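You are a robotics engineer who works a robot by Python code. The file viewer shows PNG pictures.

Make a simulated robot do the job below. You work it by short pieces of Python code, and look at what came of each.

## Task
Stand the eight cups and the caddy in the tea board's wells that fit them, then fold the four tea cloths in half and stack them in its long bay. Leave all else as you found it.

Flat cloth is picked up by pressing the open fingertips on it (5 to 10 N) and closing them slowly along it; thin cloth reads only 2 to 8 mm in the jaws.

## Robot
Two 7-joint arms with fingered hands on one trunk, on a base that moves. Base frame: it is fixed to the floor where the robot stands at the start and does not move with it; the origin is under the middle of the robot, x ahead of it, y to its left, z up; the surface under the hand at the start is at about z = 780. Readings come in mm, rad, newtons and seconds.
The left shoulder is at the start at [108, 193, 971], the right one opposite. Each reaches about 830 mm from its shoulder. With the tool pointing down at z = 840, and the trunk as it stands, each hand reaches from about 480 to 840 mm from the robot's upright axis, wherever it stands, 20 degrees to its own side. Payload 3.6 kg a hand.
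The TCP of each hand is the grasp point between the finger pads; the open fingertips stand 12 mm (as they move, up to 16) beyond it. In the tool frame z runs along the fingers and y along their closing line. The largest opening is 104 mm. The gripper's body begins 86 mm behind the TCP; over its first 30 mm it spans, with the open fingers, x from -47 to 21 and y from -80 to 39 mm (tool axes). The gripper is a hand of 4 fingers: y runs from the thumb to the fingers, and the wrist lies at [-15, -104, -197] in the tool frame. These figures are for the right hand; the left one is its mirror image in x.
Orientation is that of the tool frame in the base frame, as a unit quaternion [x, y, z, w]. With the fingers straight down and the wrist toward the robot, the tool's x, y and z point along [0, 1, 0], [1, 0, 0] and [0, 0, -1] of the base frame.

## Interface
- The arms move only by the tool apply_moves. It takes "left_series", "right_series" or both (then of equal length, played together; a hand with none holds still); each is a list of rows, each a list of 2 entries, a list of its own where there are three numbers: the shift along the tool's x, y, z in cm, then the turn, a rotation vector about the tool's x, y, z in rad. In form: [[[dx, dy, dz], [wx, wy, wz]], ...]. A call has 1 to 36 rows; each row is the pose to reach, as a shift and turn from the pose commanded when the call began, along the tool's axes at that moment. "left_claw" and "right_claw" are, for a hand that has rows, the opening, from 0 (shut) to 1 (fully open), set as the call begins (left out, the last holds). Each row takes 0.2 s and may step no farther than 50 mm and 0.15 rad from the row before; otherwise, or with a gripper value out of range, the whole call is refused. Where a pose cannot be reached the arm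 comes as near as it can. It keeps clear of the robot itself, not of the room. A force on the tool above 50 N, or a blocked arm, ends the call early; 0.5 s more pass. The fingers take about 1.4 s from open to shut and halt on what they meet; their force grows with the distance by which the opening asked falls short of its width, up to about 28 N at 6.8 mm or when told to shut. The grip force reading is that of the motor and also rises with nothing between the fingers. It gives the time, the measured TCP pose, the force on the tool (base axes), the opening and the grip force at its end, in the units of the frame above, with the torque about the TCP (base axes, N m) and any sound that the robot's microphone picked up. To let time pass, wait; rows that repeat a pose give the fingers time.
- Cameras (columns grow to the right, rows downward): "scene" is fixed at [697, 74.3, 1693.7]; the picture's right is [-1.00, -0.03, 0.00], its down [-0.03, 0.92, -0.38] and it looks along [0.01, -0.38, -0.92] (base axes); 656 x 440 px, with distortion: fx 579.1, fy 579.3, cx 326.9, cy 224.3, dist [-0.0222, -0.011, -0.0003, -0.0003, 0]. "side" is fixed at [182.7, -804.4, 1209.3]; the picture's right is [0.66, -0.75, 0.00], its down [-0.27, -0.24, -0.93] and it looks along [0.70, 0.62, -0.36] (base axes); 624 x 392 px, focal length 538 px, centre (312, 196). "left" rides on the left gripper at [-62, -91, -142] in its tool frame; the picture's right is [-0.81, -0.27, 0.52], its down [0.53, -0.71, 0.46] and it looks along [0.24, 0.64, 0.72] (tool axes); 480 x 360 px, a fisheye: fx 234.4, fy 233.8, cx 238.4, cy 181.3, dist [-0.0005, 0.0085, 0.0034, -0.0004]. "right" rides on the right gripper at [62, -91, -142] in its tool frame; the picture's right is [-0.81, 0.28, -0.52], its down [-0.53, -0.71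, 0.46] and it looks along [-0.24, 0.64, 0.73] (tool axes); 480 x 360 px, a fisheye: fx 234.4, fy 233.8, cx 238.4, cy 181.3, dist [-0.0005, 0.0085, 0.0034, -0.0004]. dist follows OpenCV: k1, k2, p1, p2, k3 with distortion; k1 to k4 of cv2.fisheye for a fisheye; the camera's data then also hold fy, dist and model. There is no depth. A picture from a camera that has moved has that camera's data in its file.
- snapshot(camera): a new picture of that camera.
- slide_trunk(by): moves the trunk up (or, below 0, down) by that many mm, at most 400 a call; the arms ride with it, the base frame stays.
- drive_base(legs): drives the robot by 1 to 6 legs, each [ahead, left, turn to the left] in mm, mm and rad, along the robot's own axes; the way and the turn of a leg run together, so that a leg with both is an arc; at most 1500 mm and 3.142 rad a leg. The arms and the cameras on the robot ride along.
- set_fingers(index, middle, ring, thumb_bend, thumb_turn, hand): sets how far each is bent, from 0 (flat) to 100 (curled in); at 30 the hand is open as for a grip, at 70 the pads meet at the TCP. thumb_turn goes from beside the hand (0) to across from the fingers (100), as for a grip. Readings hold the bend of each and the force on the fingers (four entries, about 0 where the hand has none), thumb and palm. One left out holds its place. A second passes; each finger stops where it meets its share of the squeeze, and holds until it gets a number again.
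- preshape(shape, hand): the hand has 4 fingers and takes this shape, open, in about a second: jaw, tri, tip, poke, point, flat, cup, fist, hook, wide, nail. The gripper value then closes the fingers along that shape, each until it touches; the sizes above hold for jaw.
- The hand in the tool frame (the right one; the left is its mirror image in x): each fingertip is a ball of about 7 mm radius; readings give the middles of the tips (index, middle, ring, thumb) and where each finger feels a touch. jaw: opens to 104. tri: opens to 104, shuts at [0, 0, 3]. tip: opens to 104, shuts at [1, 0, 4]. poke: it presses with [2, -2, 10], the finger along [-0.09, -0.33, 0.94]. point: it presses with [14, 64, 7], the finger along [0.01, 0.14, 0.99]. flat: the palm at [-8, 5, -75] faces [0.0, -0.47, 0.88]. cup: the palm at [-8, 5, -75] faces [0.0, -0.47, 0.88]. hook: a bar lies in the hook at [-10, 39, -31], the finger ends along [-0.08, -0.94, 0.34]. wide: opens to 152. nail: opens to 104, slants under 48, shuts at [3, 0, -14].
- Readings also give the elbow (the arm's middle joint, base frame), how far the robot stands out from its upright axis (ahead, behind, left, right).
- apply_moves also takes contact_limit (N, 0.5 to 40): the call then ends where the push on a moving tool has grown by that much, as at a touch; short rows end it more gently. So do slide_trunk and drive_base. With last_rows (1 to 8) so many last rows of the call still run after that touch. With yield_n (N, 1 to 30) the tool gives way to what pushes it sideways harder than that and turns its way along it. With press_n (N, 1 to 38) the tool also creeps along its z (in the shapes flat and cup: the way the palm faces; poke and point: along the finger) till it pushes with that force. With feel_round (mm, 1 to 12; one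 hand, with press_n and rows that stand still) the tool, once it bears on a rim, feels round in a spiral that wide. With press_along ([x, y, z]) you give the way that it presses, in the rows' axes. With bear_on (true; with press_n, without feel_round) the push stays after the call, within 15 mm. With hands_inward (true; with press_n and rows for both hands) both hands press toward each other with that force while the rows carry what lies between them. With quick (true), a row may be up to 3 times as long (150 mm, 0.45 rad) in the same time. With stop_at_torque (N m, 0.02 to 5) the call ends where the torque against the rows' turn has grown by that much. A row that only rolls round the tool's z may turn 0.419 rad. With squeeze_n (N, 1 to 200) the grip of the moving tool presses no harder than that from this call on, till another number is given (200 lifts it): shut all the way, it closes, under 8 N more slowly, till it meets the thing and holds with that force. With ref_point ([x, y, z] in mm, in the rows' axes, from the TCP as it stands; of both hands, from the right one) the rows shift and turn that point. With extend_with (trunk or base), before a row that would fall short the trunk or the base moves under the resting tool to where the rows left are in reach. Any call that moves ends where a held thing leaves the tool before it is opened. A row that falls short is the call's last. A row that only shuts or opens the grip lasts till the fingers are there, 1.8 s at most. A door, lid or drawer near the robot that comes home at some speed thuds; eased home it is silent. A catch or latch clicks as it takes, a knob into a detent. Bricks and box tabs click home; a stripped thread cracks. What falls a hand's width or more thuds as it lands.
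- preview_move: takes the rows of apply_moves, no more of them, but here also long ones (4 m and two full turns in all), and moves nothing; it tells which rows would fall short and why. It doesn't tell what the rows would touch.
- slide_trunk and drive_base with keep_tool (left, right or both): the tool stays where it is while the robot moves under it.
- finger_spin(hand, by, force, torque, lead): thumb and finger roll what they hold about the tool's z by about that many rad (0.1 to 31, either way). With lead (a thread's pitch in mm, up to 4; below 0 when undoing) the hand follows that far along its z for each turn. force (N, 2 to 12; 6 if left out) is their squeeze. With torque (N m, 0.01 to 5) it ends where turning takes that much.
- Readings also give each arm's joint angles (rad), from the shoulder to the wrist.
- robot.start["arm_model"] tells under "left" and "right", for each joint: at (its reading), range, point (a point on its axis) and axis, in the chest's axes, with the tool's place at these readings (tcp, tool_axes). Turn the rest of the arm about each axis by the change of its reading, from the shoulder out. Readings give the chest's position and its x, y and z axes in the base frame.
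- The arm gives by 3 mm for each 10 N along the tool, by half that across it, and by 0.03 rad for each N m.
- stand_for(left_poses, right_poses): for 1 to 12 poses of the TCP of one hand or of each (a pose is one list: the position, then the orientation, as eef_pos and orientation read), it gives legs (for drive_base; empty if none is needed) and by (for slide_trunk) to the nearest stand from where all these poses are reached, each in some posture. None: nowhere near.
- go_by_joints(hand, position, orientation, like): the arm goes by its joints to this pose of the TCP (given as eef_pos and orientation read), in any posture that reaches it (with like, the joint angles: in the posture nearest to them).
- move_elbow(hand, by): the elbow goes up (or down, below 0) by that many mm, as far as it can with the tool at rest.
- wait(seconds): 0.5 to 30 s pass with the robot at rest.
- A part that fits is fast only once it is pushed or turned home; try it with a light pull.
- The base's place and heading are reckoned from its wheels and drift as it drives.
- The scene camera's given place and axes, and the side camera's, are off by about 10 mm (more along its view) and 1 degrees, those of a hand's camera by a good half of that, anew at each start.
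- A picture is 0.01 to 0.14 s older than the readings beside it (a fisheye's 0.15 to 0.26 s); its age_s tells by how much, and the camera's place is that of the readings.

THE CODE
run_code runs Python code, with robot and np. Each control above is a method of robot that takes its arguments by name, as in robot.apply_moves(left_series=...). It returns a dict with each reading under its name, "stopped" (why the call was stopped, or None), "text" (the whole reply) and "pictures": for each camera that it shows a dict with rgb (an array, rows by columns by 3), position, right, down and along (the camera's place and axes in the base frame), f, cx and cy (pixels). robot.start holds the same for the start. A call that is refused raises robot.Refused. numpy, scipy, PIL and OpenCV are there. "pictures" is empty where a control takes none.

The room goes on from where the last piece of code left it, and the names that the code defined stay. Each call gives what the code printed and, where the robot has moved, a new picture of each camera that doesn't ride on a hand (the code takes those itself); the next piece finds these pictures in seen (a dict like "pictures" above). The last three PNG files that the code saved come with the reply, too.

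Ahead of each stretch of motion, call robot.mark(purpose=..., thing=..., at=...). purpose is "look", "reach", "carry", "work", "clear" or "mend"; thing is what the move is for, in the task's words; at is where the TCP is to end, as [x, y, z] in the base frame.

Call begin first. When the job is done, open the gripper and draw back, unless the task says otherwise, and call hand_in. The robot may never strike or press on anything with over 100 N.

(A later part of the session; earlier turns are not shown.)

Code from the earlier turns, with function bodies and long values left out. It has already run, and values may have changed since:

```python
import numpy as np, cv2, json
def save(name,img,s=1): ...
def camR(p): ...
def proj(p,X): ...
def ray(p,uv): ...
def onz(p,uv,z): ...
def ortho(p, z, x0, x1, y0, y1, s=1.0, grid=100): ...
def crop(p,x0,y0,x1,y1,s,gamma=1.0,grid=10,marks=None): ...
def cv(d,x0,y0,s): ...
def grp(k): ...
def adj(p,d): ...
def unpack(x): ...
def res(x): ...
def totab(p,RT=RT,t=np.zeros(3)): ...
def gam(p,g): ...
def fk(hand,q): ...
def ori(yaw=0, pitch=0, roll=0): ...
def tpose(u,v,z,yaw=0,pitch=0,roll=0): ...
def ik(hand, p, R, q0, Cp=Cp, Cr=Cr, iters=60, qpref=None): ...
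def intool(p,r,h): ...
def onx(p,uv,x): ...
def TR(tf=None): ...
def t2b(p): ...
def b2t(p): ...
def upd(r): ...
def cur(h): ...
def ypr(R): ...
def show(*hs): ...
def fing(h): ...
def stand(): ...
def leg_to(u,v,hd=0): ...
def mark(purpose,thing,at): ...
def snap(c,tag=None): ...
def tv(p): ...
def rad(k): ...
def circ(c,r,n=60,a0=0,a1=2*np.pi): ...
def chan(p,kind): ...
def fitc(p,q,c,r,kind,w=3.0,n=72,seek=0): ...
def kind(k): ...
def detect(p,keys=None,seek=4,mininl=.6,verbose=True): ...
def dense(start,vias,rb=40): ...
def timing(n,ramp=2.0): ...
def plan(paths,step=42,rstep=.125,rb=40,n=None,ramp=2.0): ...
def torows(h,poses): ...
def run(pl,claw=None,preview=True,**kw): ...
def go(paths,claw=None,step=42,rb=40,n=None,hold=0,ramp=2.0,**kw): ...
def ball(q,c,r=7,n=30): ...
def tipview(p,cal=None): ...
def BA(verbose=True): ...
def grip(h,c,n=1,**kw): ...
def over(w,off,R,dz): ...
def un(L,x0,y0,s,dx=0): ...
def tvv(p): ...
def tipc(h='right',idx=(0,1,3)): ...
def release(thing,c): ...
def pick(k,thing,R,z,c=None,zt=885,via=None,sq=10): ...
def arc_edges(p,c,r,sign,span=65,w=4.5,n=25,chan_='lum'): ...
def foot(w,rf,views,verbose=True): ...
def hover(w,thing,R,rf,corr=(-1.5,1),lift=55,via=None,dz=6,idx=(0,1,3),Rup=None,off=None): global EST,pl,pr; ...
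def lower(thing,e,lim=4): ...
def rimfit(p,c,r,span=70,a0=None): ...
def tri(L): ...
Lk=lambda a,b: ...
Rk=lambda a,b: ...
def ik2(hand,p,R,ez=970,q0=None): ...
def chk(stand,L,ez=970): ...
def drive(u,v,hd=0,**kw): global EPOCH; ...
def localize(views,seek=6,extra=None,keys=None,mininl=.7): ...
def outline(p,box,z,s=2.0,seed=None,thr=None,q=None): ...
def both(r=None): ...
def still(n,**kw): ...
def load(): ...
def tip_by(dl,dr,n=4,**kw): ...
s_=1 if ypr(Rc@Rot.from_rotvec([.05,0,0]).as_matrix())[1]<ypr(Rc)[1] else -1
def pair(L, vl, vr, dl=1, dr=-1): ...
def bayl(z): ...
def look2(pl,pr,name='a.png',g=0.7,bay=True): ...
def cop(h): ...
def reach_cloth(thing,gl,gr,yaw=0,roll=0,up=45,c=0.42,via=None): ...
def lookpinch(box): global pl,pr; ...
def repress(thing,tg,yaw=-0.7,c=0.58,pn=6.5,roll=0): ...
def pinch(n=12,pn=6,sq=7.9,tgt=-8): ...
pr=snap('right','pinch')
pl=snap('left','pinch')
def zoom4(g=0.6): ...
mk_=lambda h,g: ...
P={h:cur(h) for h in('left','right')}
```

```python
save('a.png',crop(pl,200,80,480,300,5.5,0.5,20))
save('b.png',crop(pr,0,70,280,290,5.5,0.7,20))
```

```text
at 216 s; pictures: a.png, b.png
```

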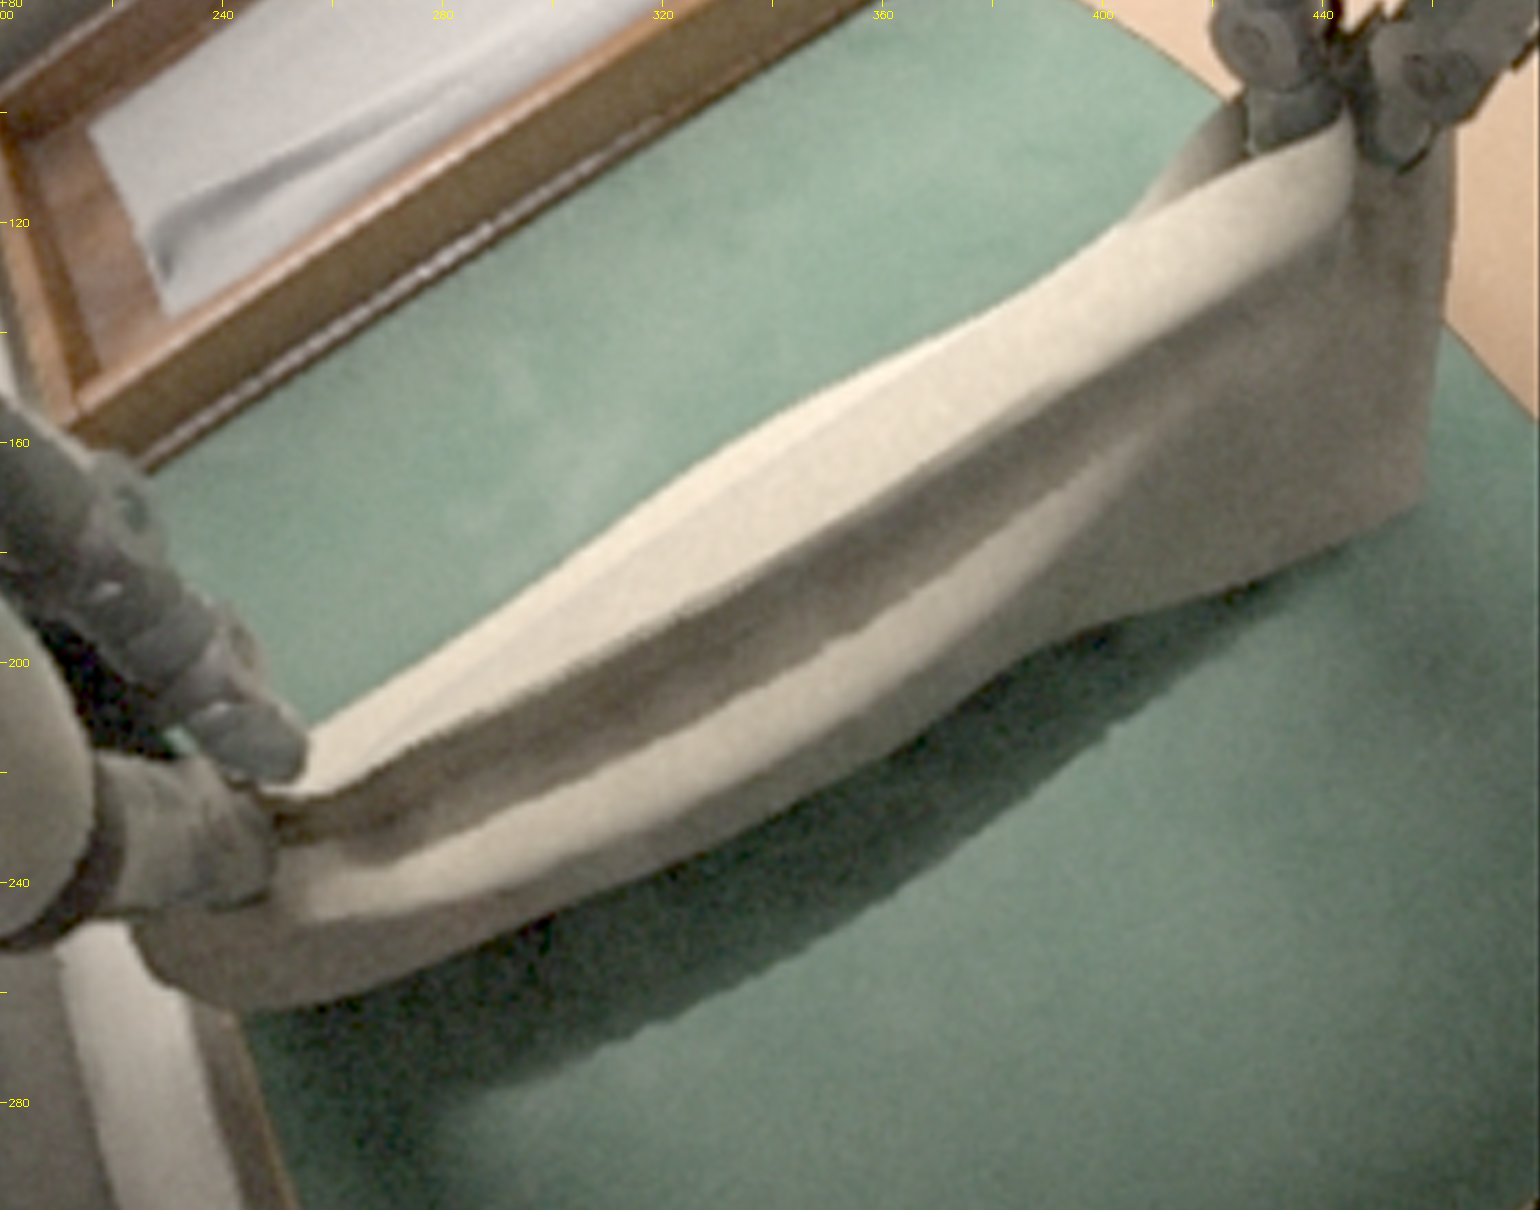

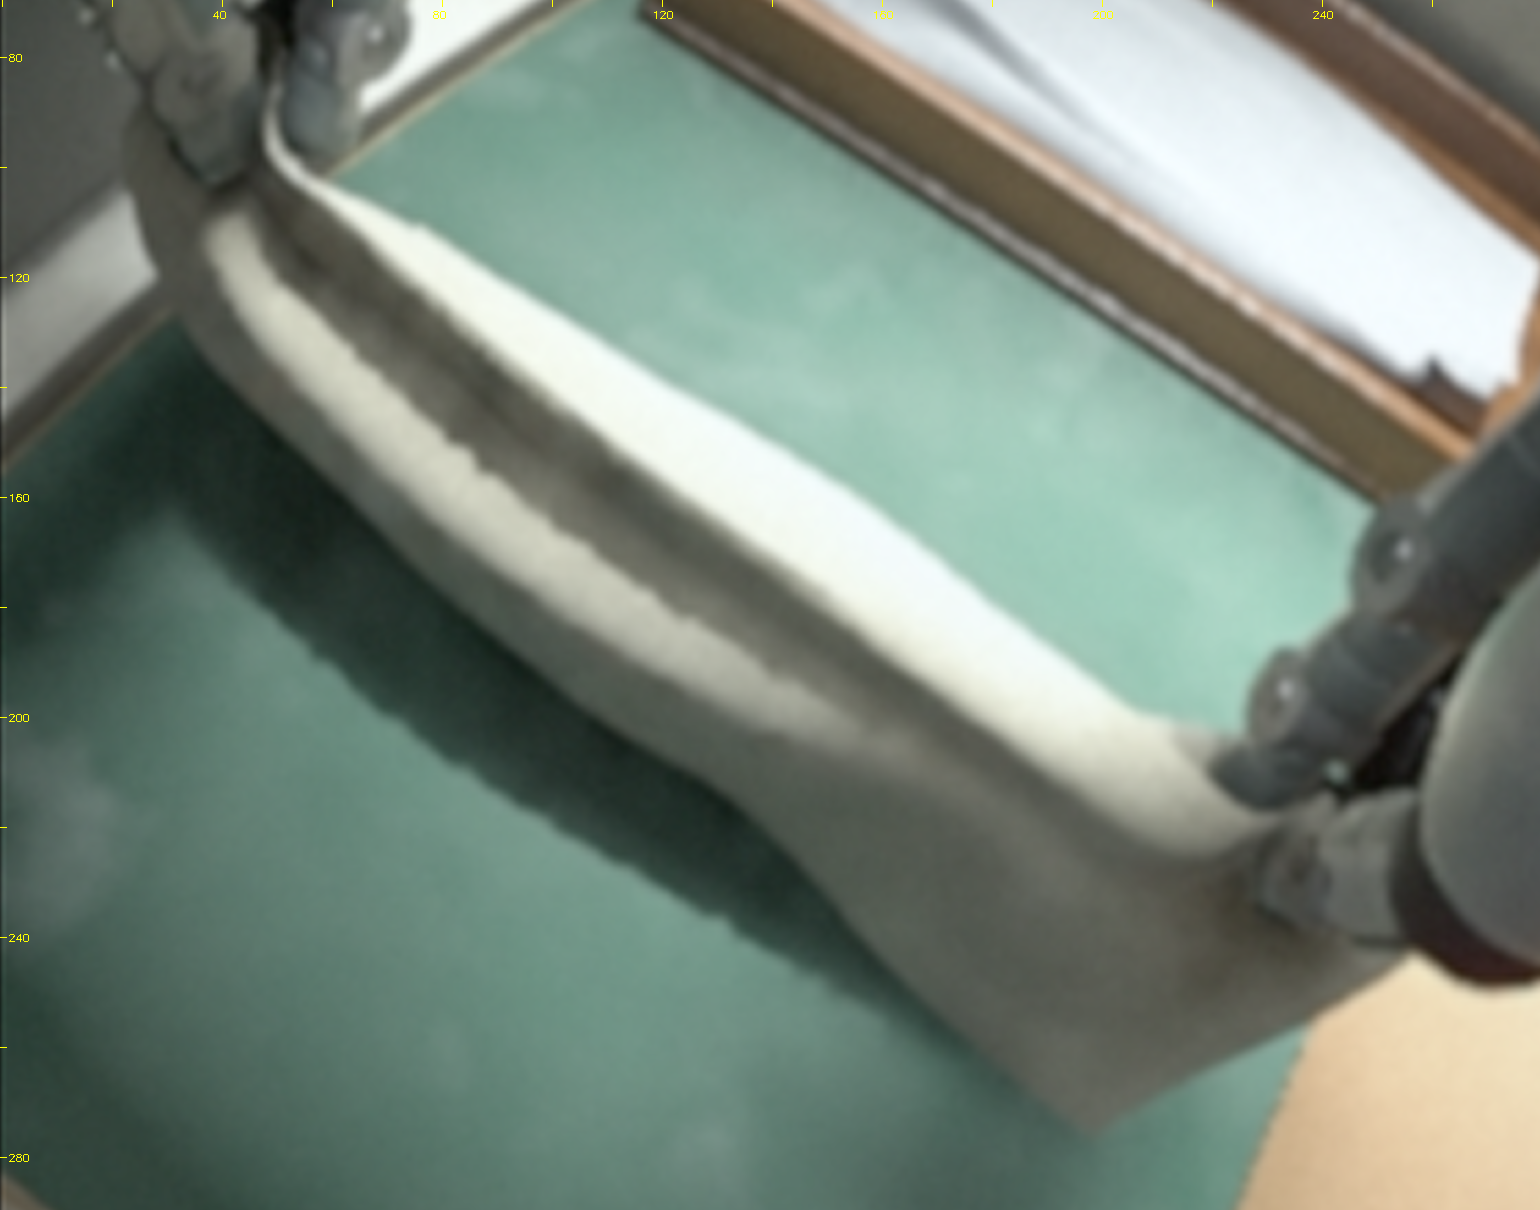

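```python
print(tri([(pl,(458,170)),(pr,(198,275))]))
vl,vr=244.5,52.6
mark('carry','cream tea cloth',[540,vr,945])
go(pair([(478,0,925,12,30),(540,0,945,28)],vl,vr,dl=.6,dr=-.6),step=22,ramp=2,hold=2,squeeze_n=6); both()
pr=snap('right','hang'); pl=snap('left','hang'); look2(pl,pr,bay=False,g=0.6)
```

```text
[449.94728443  32.88305283 775.35371038]
left t=218.3 [540.2 245.  945. ] [ 0.3 27.9 -0.2] F [-0.6 -1.6 -0.9] gap 2.1 grip 6.0 elbow [194. 483. 982.] q [ 2.2   1.2  -1.17  2.23  0.8  -1.26  1.06]
right t=218.3 [539.   52.6 944.7] [ 0.4 27.9 -0.2] F [-0.3  1.3 -0.2] gap 3.8 grip 6.4 elbow [ 356. -253. 1048.] q [ 2.48  0.32 -1.49  1.97  0.69 -1.68  1.57]
left tri tips [[-9.2, 10.4, 4.4], [9.5, 17.9, 3.5], [25.5, -3.8, -66.4], [0.1, -0.4, 2.9]] bend [66.0, 62.0, 100.0, 70.0, 100.0] ff [0.0, 0.0, 0.0, 0.0, 0.0, 0.1] {'left_touch': [None, None, None, [-4.2, -21.9, 10.2]]}
right tri tips [[10.0, 1.8, 3.9], [-9.0, 16.4, 2.4], [-24.7, -4.6, -65.9], [-1.3, -5.4, 2.4]] bend [70.0, 64.0, 100.0, 71.0, 100.0] ff [0.1, 0.0, 0.0, 0.1, 0.1, 0.0] {'right_touch': [None, None, None, [0.0, -35.3, 3.8]]}
at 219 s; pictures: scene, side, a.png
```

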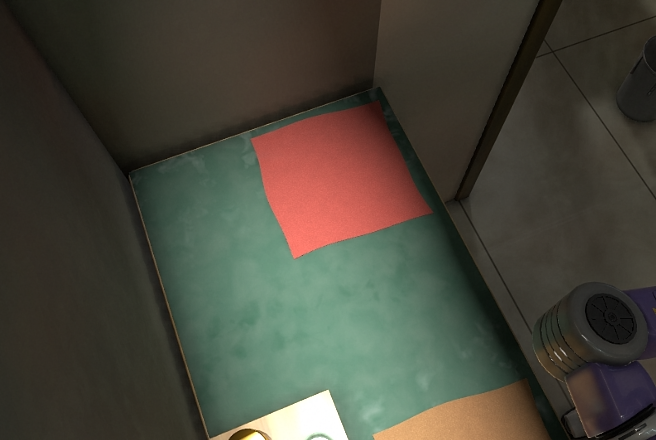

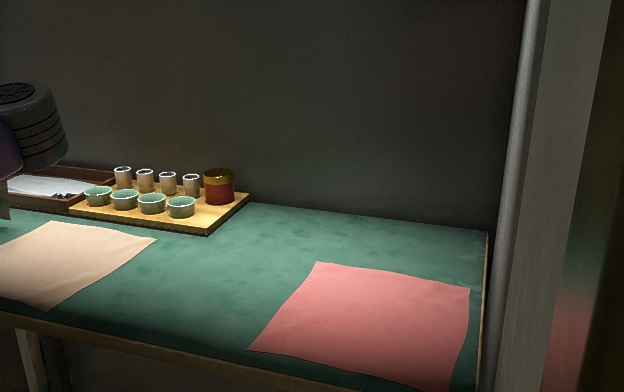

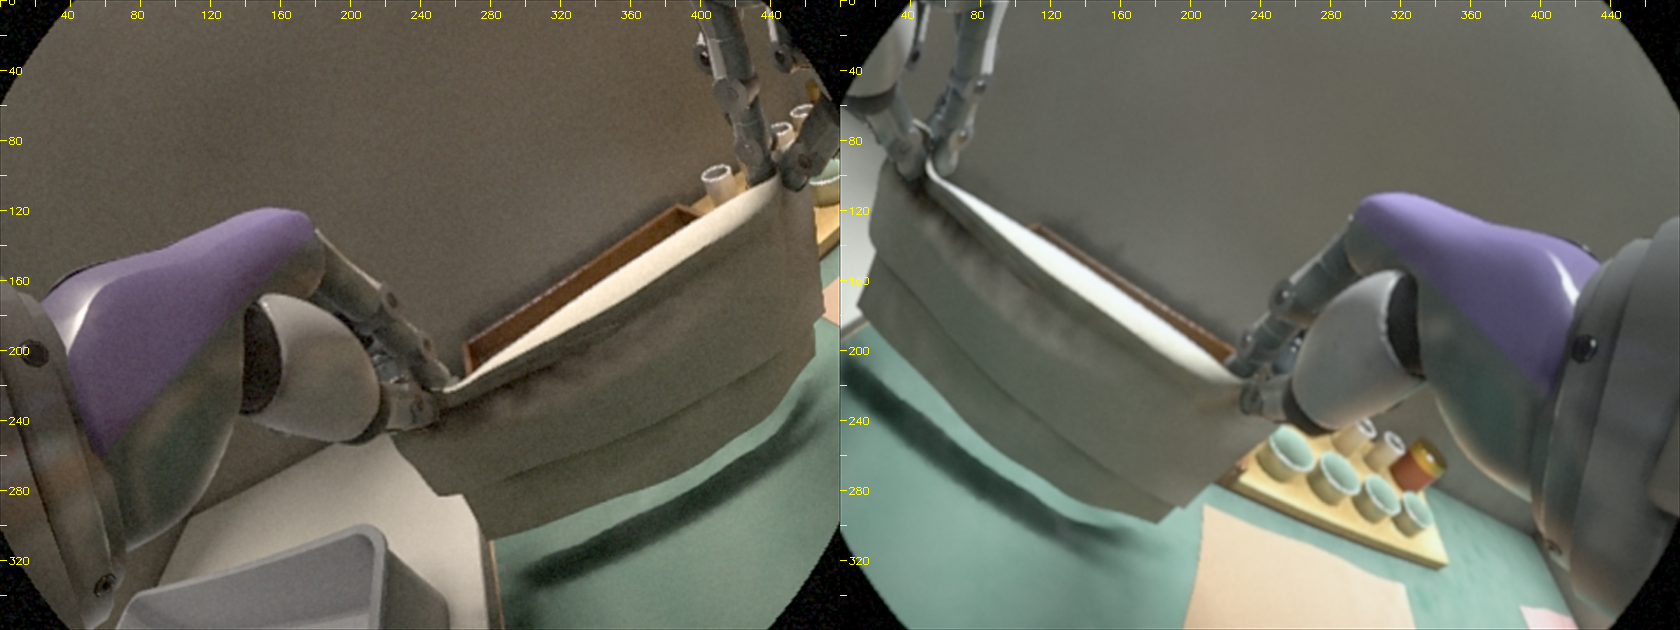

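```python
def front(p,u,v0,v1,z0,z1,s=2.6,g=0.6):
    p=tv(p); zs=np.arange(z1,z0,-1/s); ys=np.arange(v1,v0,-1/s)
    Z,Y=np.meshgrid(zs,ys,indexing='ij')
    uv=proj(p,np.stack([np.full_like(Z,u),Y,Z],-1)).astype(np.float32)
    im=cv2.remap(np.ascontiguousarray(p['rgb']).astype(np.uint8),uv[...,0],uv[...,1],cv2.INTER_CUBIC)
    im=(255*(im/255.)**g).astype(np.uint8)
    for z in np.arange(np.ceil(z0/20)*20,z1,20):
        r=int((z1-z)*s); cv2.putText(im,str(int(z)),(4,r+4),0,0.4,(255,255,0),1)
        for y in np.arange(np.ceil(v0/50)*50,v1,50):
            c=int((v1-y)*s); cv2.drawMarker(im,(c,r),(0,255,255),cv2.MARKER_CROSS,5,1)
    for y in np.arange(np.ceil(v0/50)*50,v1,50): cv2.putText(im,str(int(y)),(int((v1-y)*s)-12,12),0,0.4,(255,255,0),1)
    return im
save('a.png',np.hstack([front(p,542,-10,310,780,980) for p in (pl,pr)]))
save('b.png',np.hstack([crop(pl,210,140,480,320,3.2,0.55,20),crop(pr,0,130,270,310,3.2,0.7,20)]))
s=snap('side','x'); save('c.png',crop(s,0,150,80,240,8,0.6,10))
```

```text
at 219 s; pictures: a.png, b.png, c.png
```

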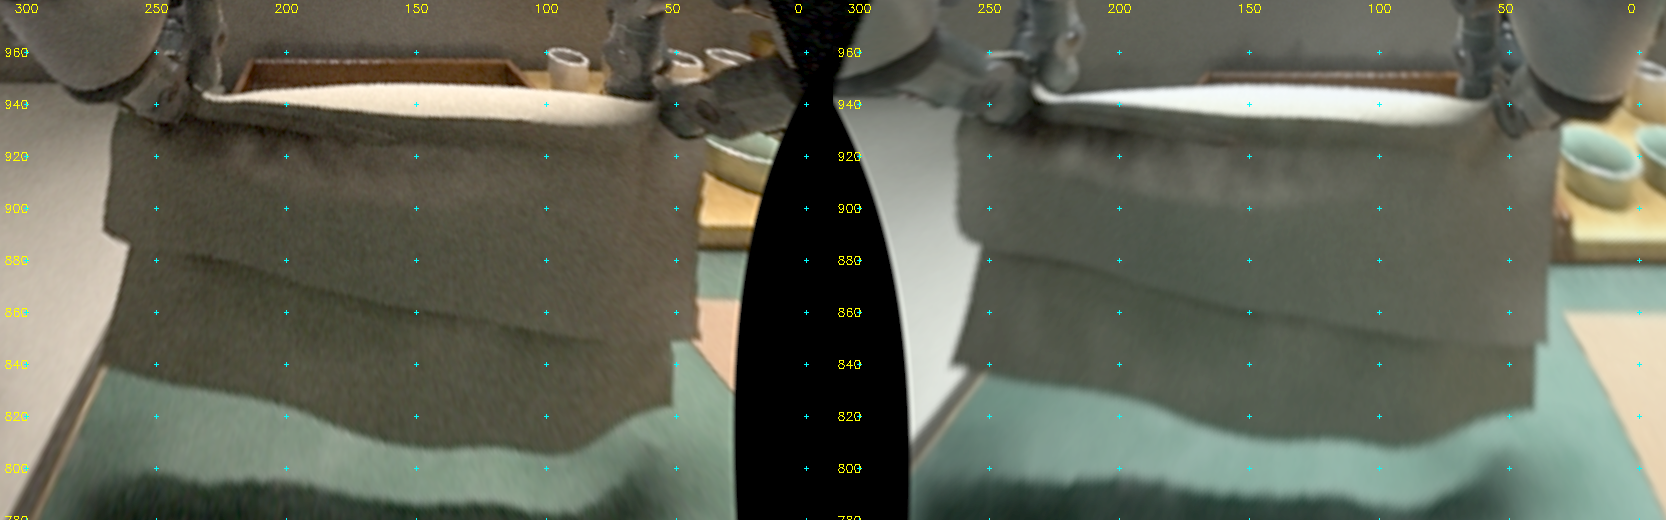

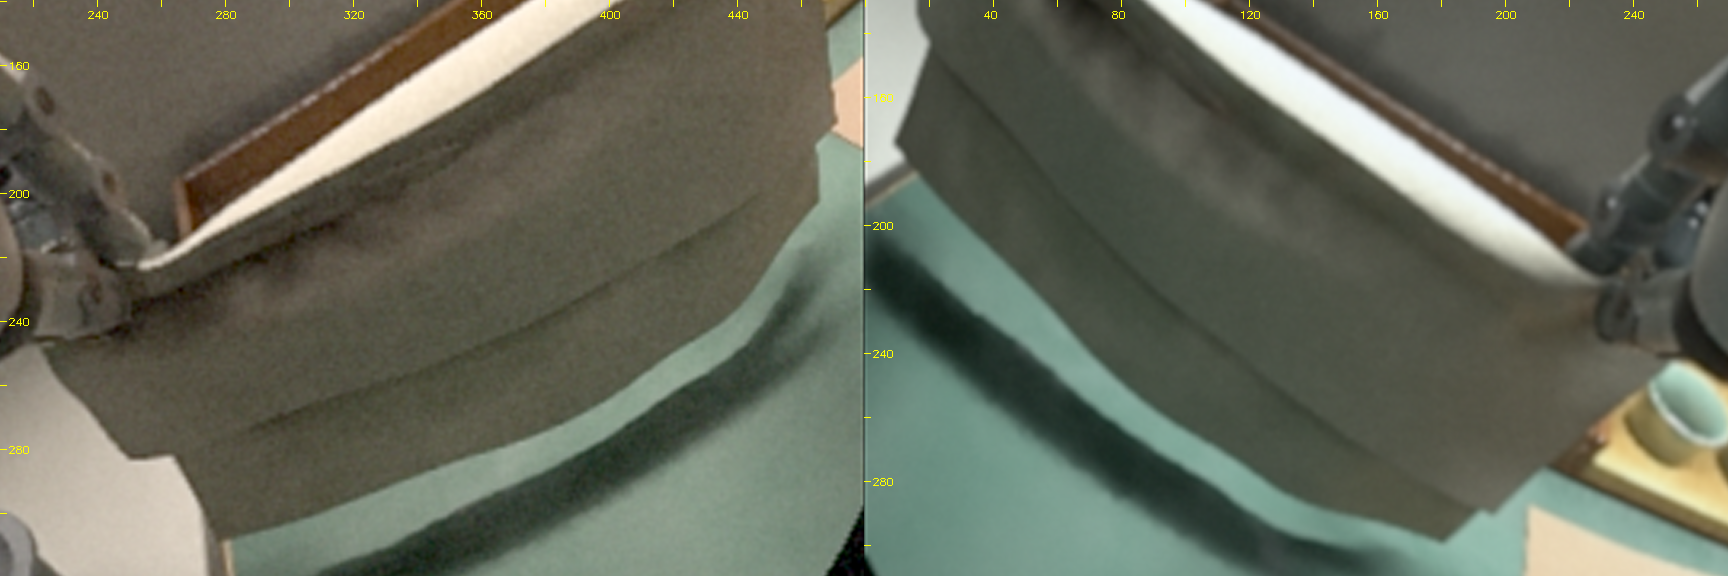

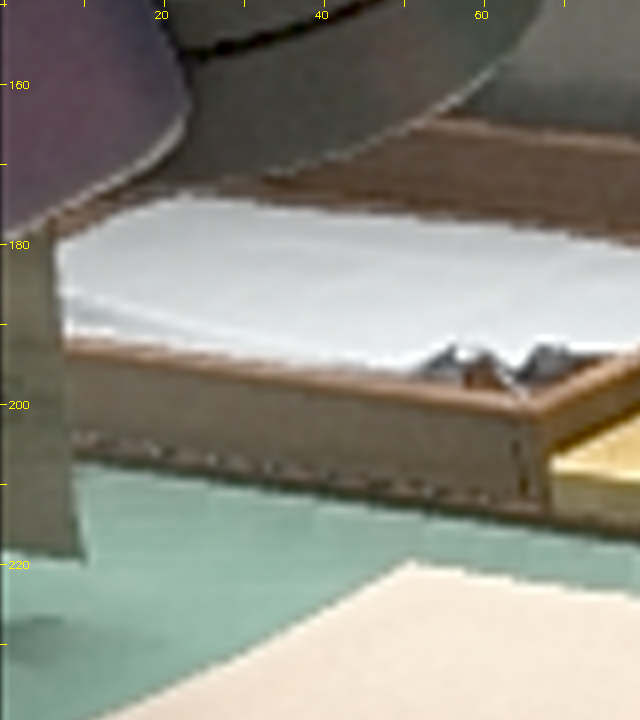

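```python
mark('mend','cream tea cloth',[486,vr,801])
go(pair([(606,0,936,22,22),(604,0,903,16,18),(560,0,876,12,20),(527,0,851,10,15),(503,0,828,8,12),(486,0,801,6)],vl,vr,dl=.6,dr=-.6),step=19,ramp=2,hold=1); both()
lookpinch((400,660,-10,310))
```

```text
left t=222.4 [487.7 244.2 800.9] [-0.   6.4  0.1] F [-0.3 -1.1  0. ] gap 2.1 grip 5.8 elbow [185. 486. 955.] q [ 2.01  1.23 -1.27  2.26  0.9  -1.28  1.07]
right t=222.4 [485.8  52.9 801.4] [-0.4  6.4 -0.3] F [0.1 1.  0.1] gap 3.8 grip 6.1 elbow [ 364. -252.  977.] q [ 2.25  0.31 -1.54  2.    0.82 -1.67  1.64]
left tri tips [[-9.2, 10.4, 4.4], [9.5, 17.9, 3.5], [25.5, -3.8, -66.4], [0.1, -0.4, 2.9]] bend [66.0, 62.0, 100.0, 70.0, 100.0] ff [0.0, 0.0, 0.1, 0.0, 0.0, 0.0] {'left_touch': [None, None, None, [-4.2, -21.9, 10.2]]}
right tri tips [[10.0, 1.8, 3.9], [-9.0, 16.4, 2.4], [-24.7, -4.6, -65.9], [-1.3, -5.4, 2.4]] bend [70.0, 64.0, 100.0, 71.0, 100.0] ff [0.0, 0.0, 0.0, 0.0, 0.1, 0.0] {'right_touch': [None, None, None, [0.0, -35.3, 3.8]]}
at 222 s; pictures: scene, side, a.png, b.png
```

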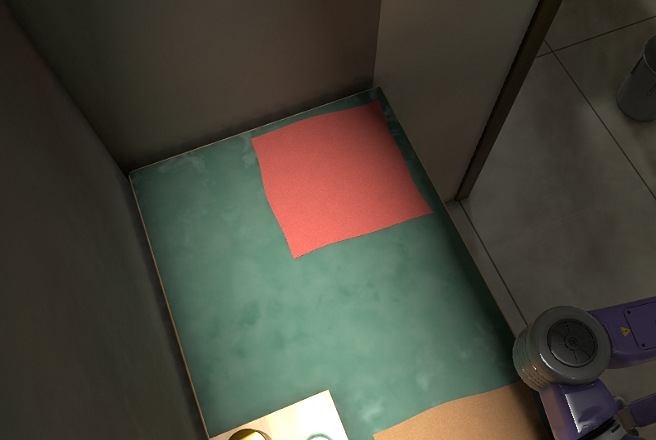

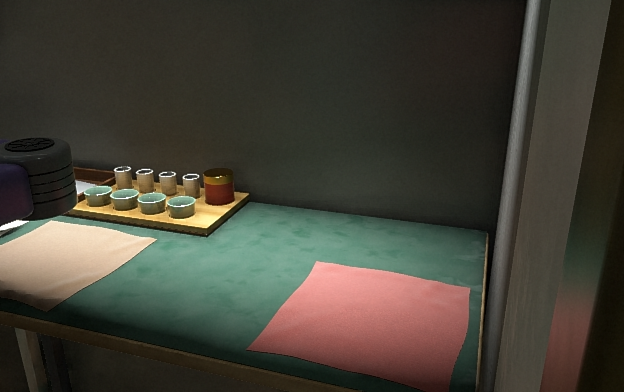

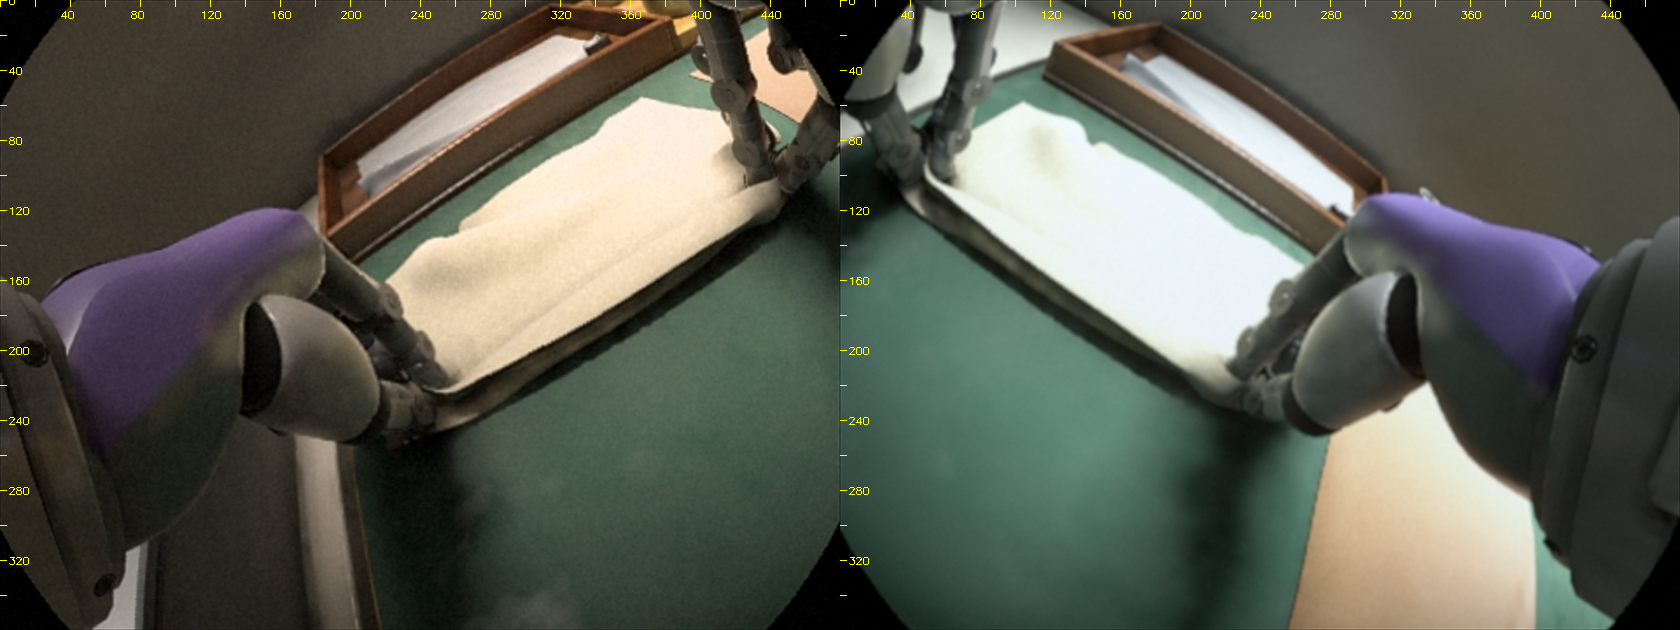

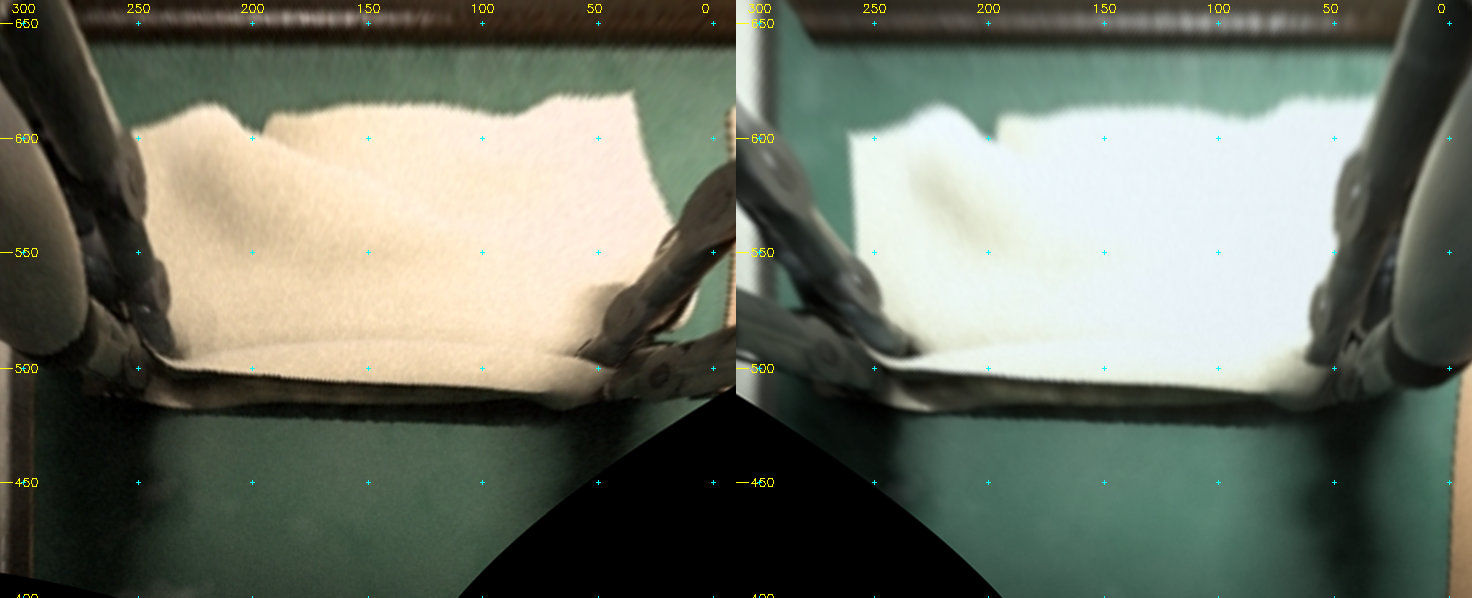

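```python
mark('mend','cream tea cloth',[466,vr,800])
go(pair([(466,0,800,0)],vl,vr,dl=.6,dr=-.6),step=8,ramp=1)
mark('clear','cream tea cloth',[520,vr,845])
still(2,left_claw=.48,right_claw=.48,squeeze_n=14)
go(pair([(468,0,845,0,25),(530,0,848,0)],vl,vr,dl=.6,dr=-.6),step=24,ramp=2,hold=1); both()
lookpinch((400,660,-10,310))
```

```text
left t=226.7 [530.3 244.4 848.1] [-0.   0.1  0.1] F [-0.4 -0.6 -0.3] gap 49.4 grip 0.0 elbow [231. 463. 974.] q [ 2.18  1.07 -1.26  1.98  1.14 -1.4   0.89]
right t=226.7 [529.4  52.8 847.9] [ 0.1 -0.2 -0. ] F [-0.1  0.1  0.1] gap 46.9 grip 0.0 elbow [ 365. -242. 1004.] q [ 2.33  0.28 -1.44  1.73  1.03 -1.61  1.4 ]
left tri tips [[-8.4, 32.0, 4.4], [8.6, 31.2, 4.4], [25.3, -7.6, -55.3], [0.1, -33.5, 2.8]] bend [51.0, 51.0, 95.0, 51.0, 100.0] ff [0.0, 0.1, 0.0, 0.0, 0.0, 0.1] {'left_touch': [None, None, None, [-4.2, -21.9, 10.2]]}
right tri tips [[9.0, 31.8, 4.3], [-9.2, 32.4, 3.8], [-24.6, -7.4, -56.3], [0.3, -32.3, 2.5]] bend [51.0, 51.0, 95.0, 52.0, 100.0] ff [0.0, 0.0, 0.0, 0.1, 0.0, 0.0] {'right_touch': [None, None, None, [0.0, -35.3, 3.8]]}
at 227 s; pictures: scene, side, a.png, b.png
```

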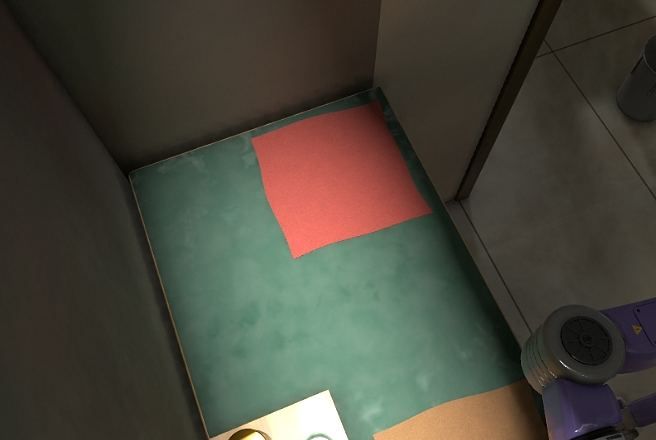

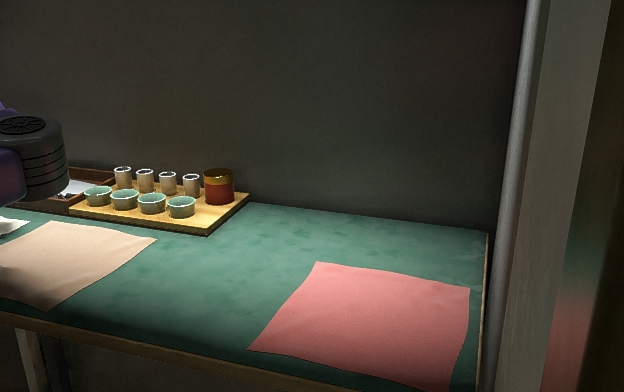

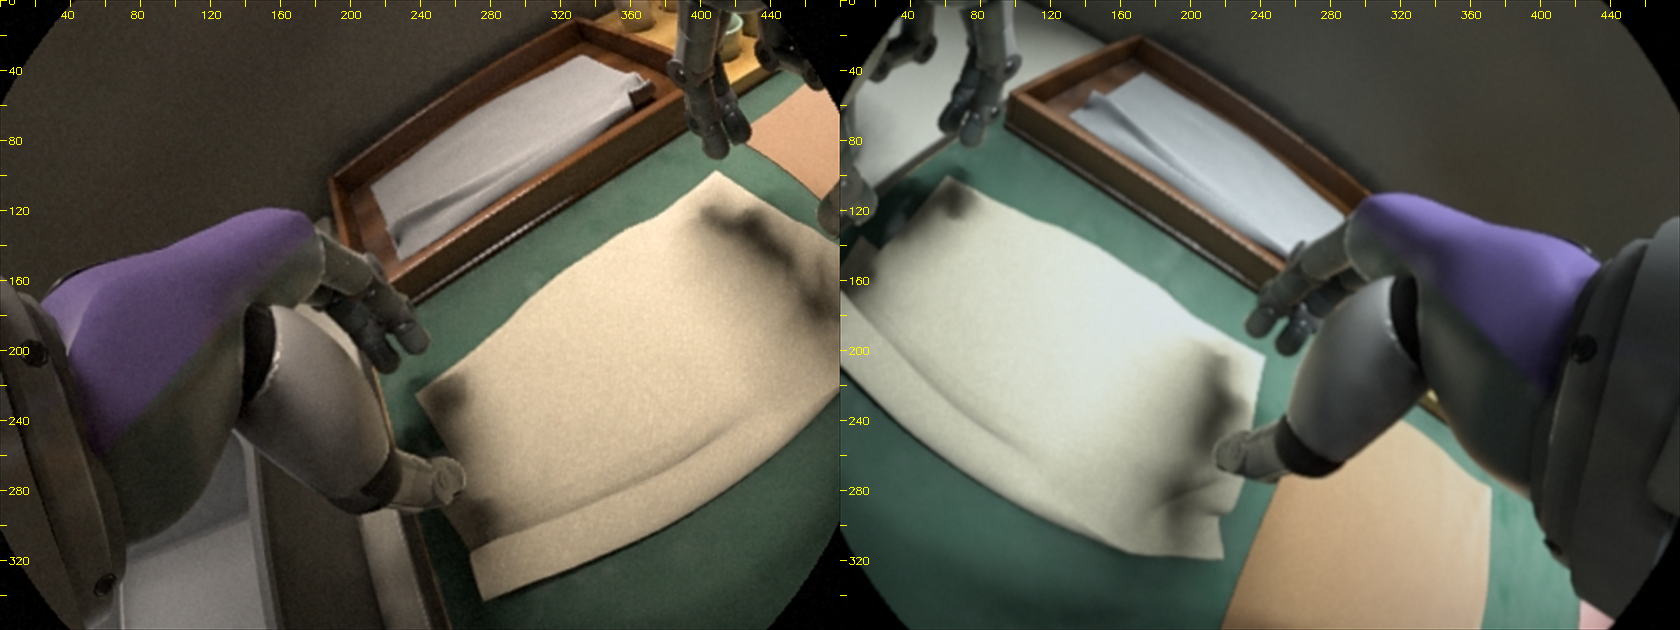

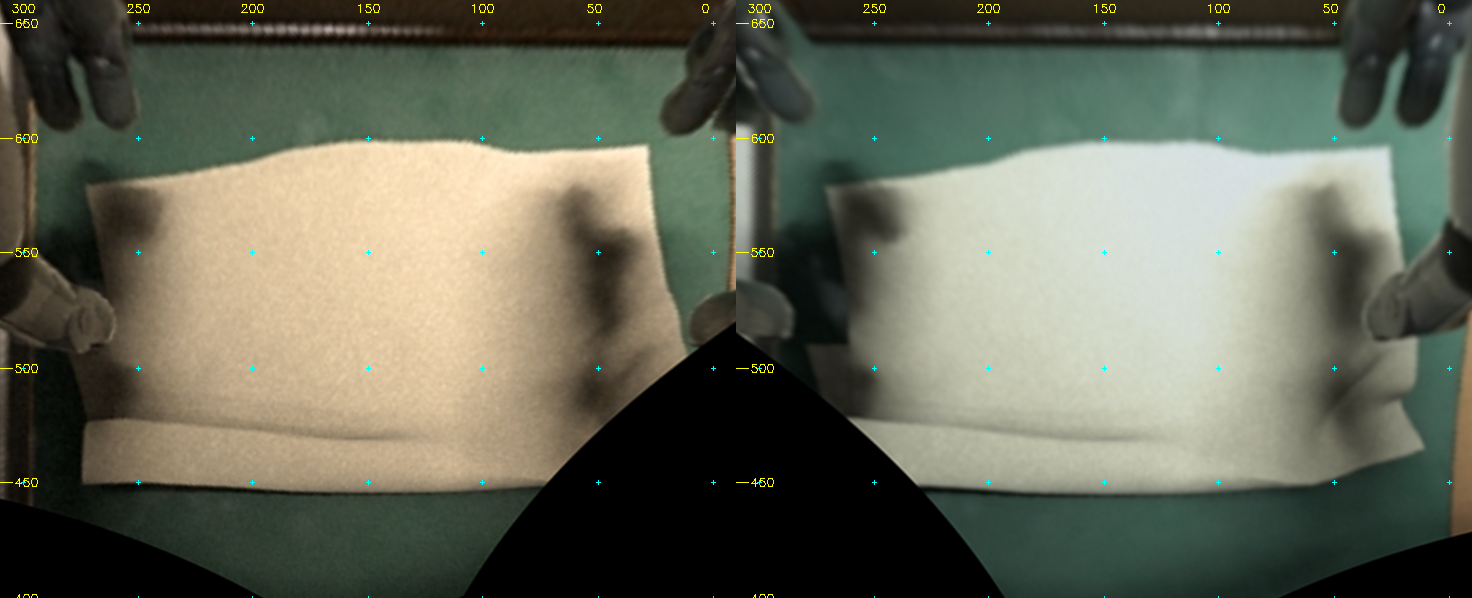

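```python
gl=np.array([560.5,247,795.5]); gr=np.array([574.5,50,795.5])
Rl=ori(0,0.3); Rr=ori(0,0.3)
mark('mend','cream tea cloth',gr)
go({'left':[(gl+[0,0,30],Rl),(gl,Rl)],'right':[(gr+[0,0,30],Rr),(gr,Rr)]},claw={'left':.42,'right':.42},rb=25,ramp=2,step=20,squeeze_n=14)
still(4,press_n=6.5); both(); load()
lookpinch((400,660,-10,310))
```

```text
left t=229.4 [560.  246.7 792.3] [-0.   0.1  0.1] F [0.2 0.2 7. ] gap 43.0 grip 0.1 elbow [242. 453. 951.] q [ 2.07  1.02 -1.3   1.87  1.03 -1.27  0.87]
right t=229.4 [574.7  50.2 793.3] [ 0.1  0.4 -0.5] F [-0.2 -0.4  6.4] gap 43.4 grip 0.0 elbow [ 367. -237.  974.] q [ 2.24  0.26 -1.51  1.57  0.93 -1.45  1.33]
left tri tips [[-8.2, 28.8, 4.1], [9.5, 29.5, 4.5], [25.3, -7.6, -55.3], [0.1, -29.7, 2.9]] bend [53.0, 53.0, 95.0, 54.0, 100.0] ff [0.0, 1.4, 0.0, 0.0, 0.0, 0.1] {'left_touch': [None, [12.7, 27.0, 11.6], None, None]}
right tri tips [[7.8, 29.6, 5.0], [-8.7, 28.7, 4.5], [-25.3, -7.4, -55.2], [0.0, -28.6, 2.5]] bend [53.0, 53.0, 95.0, 54.0, 100.0] ff [0.0, 0.1, 0.1, 0.1, 0.0, 0.0] {'right_touch': [None, None, None, [0.0, -35.3, 3.8]]}
left F [0.2 0.2 7. ] T [0.075 0.196 0.05 ] centre of push u,v (mm) [-28.  11.] [0.0, -0.01, 3.66]
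right F [-0.2 -0.4  6.4] T [0.022 0.176 0.01 ] centre of push u,v (mm) [-27.   3.] [0.11, -0.35, 4.35]
at 229 s; pictures: scene, side, a.png, b.png
```

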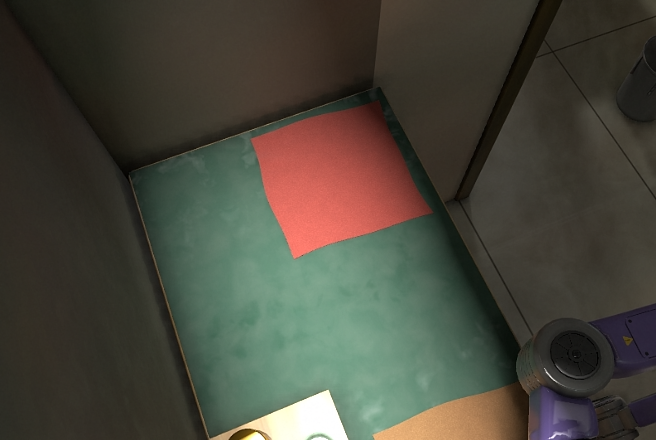

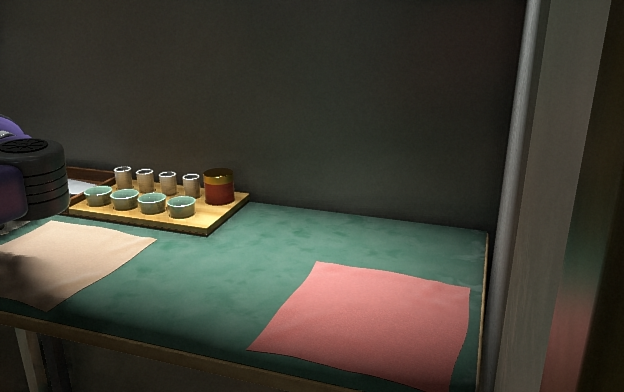

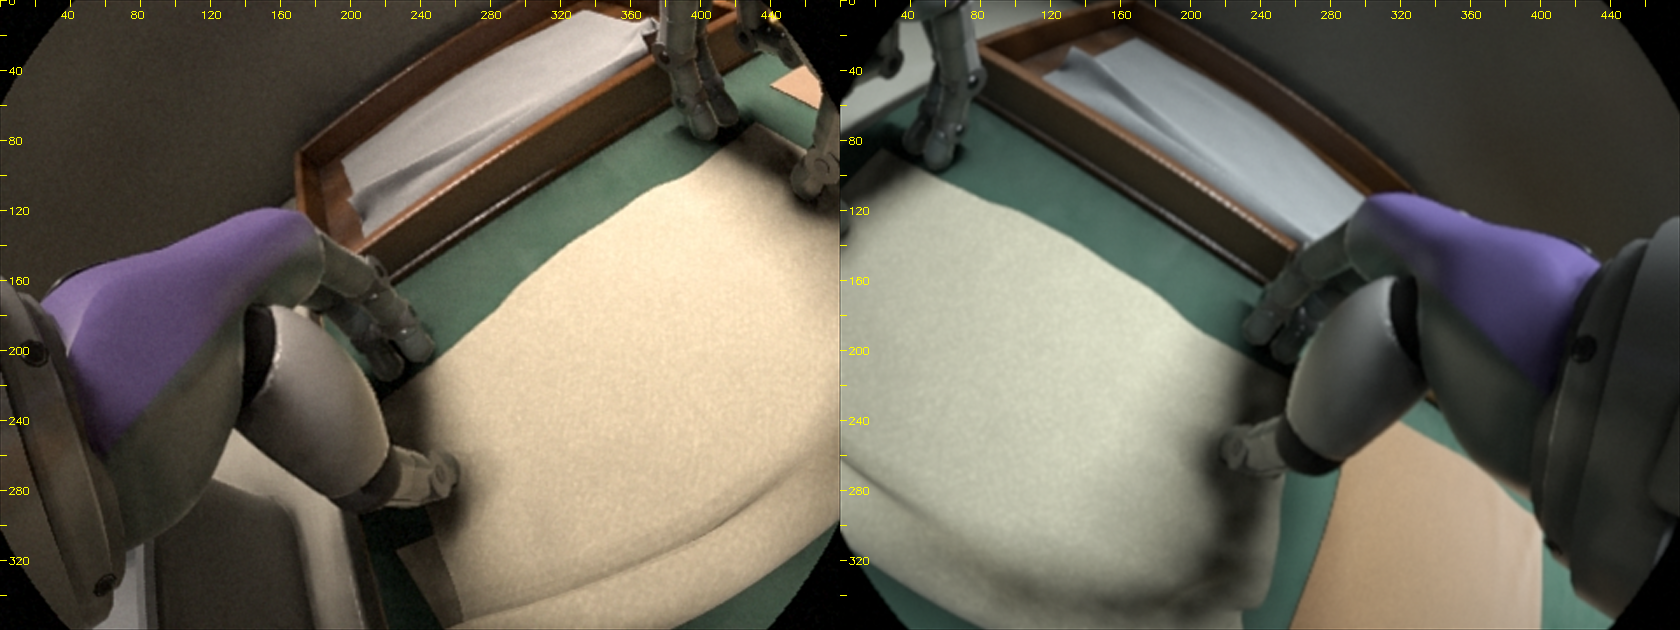

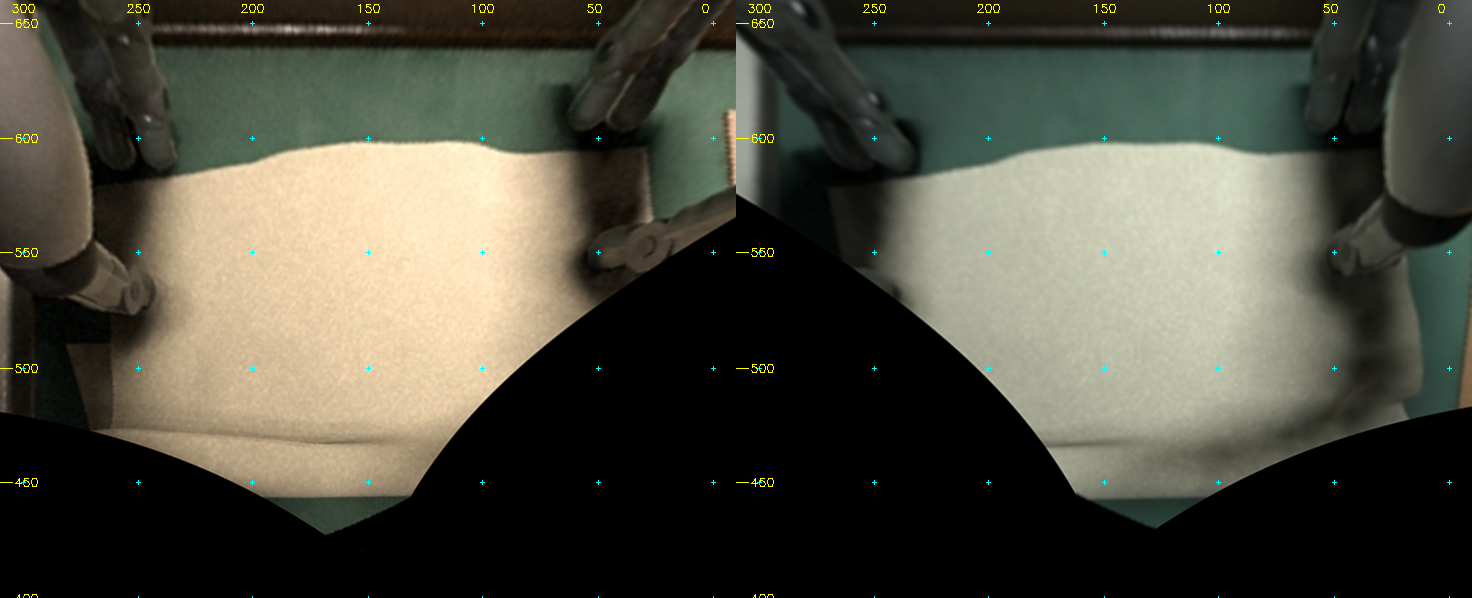

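```python
tip_by(s_*1.3,s_*1.8,n=3,press_n=6); show(); load()
if min(cop('left'),cop('right'))>-18:
    pinch(n=12,pn=5.5,tgt=0)
    lookpinch((400,660,-10,310))
```

```text
left t=230.5 [560.3 246.9 792.5] [ 0.1 -1.   0.2] F [ 0.1 -0.2  7.1] gap 42.4 grip 0.1 elbow [244. 452. 951.] q [ 2.07  1.02 -1.3   1.86  1.05 -1.29  0.86]
right t=230.5 [575.   49.7 792.4] [ 0.1 -1.1 -0.2] F [ 0.9 -0.3  4.7] gap 44.6 grip 0.0 elbow [ 367. -235.  974.] q [ 2.24  0.26 -1.5   1.55  0.95 -1.45  1.31]
left F [ 0.1 -0.2  7.1] T [0.063 0.071 0.07 ] centre of push u,v (mm) [-10.   9.] [0.0, -0.01, 3.66]
right F [ 0.9 -0.3  4.7] T [0.051 0.043 0.02 ] centre of push u,v (mm) [-9. 11.] [0.11, -0.35, 4.35]
left t=233.4 [559.9 246.6 793. ] [ 0.3 -1.3  0.1] F [-1.5 -0.9  6.6] gap 0.0 grip 7.7 elbow [246. 451. 952.] q [ 2.08  1.01 -1.29  1.85  1.05 -1.29  0.86]
right t=233.4 [574.6  49.6 791.9] [ 0.  -1.6 -0.1] F [ 0.5 -0.8  6.3] gap 0.5 grip 7.9 elbow [ 368. -233.  974.] q [ 2.24  0.25 -1.5   1.54  0.96 -1.46  1.3 ]
left tri tips [[-10.6, 5.0, 4.8], [8.9, 5.9, 3.0], [24.6, -7.1, -58.3], [-0.6, -9.0, 4.5]] bend [68.0, 70.0, 97.0, 70.0, 100.0] ff [0.5, 0.1, 0.0, 0.0, 0.0, 0.0] {'left_touch': [[-7.1, 9.2, 13.2], None, None, None]}
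right tri tips [[7.5, -2.5, 1.8], [-9.0, -1.4, 4.2], [-25.2, -7.7, -61.7], [1.6, -17.3, 2.8]] bend [72.0, 72.0, 100.0, 62.0, 100.0] ff [0.0, 2.4, 0.0, 0.0, 0.0, 0.1] {'right_touch': [None, [-11.8, -2.0, 12.2], None, None]}
left F [-1.5 -0.9  6.6] T [0.028 0.064 0.04 ] centre of push u,v (mm) [-10.   4.] [0.29, -0.04, 5.76]
right F [ 0.5 -0.8  6.3] T [-0.065  0.05   0.02 ] centre of push u,v (mm) [ -8. -10.] [0.27, -0.44, 5.12]
at 234 s; pictures: scene, side, a.png, b.png
```

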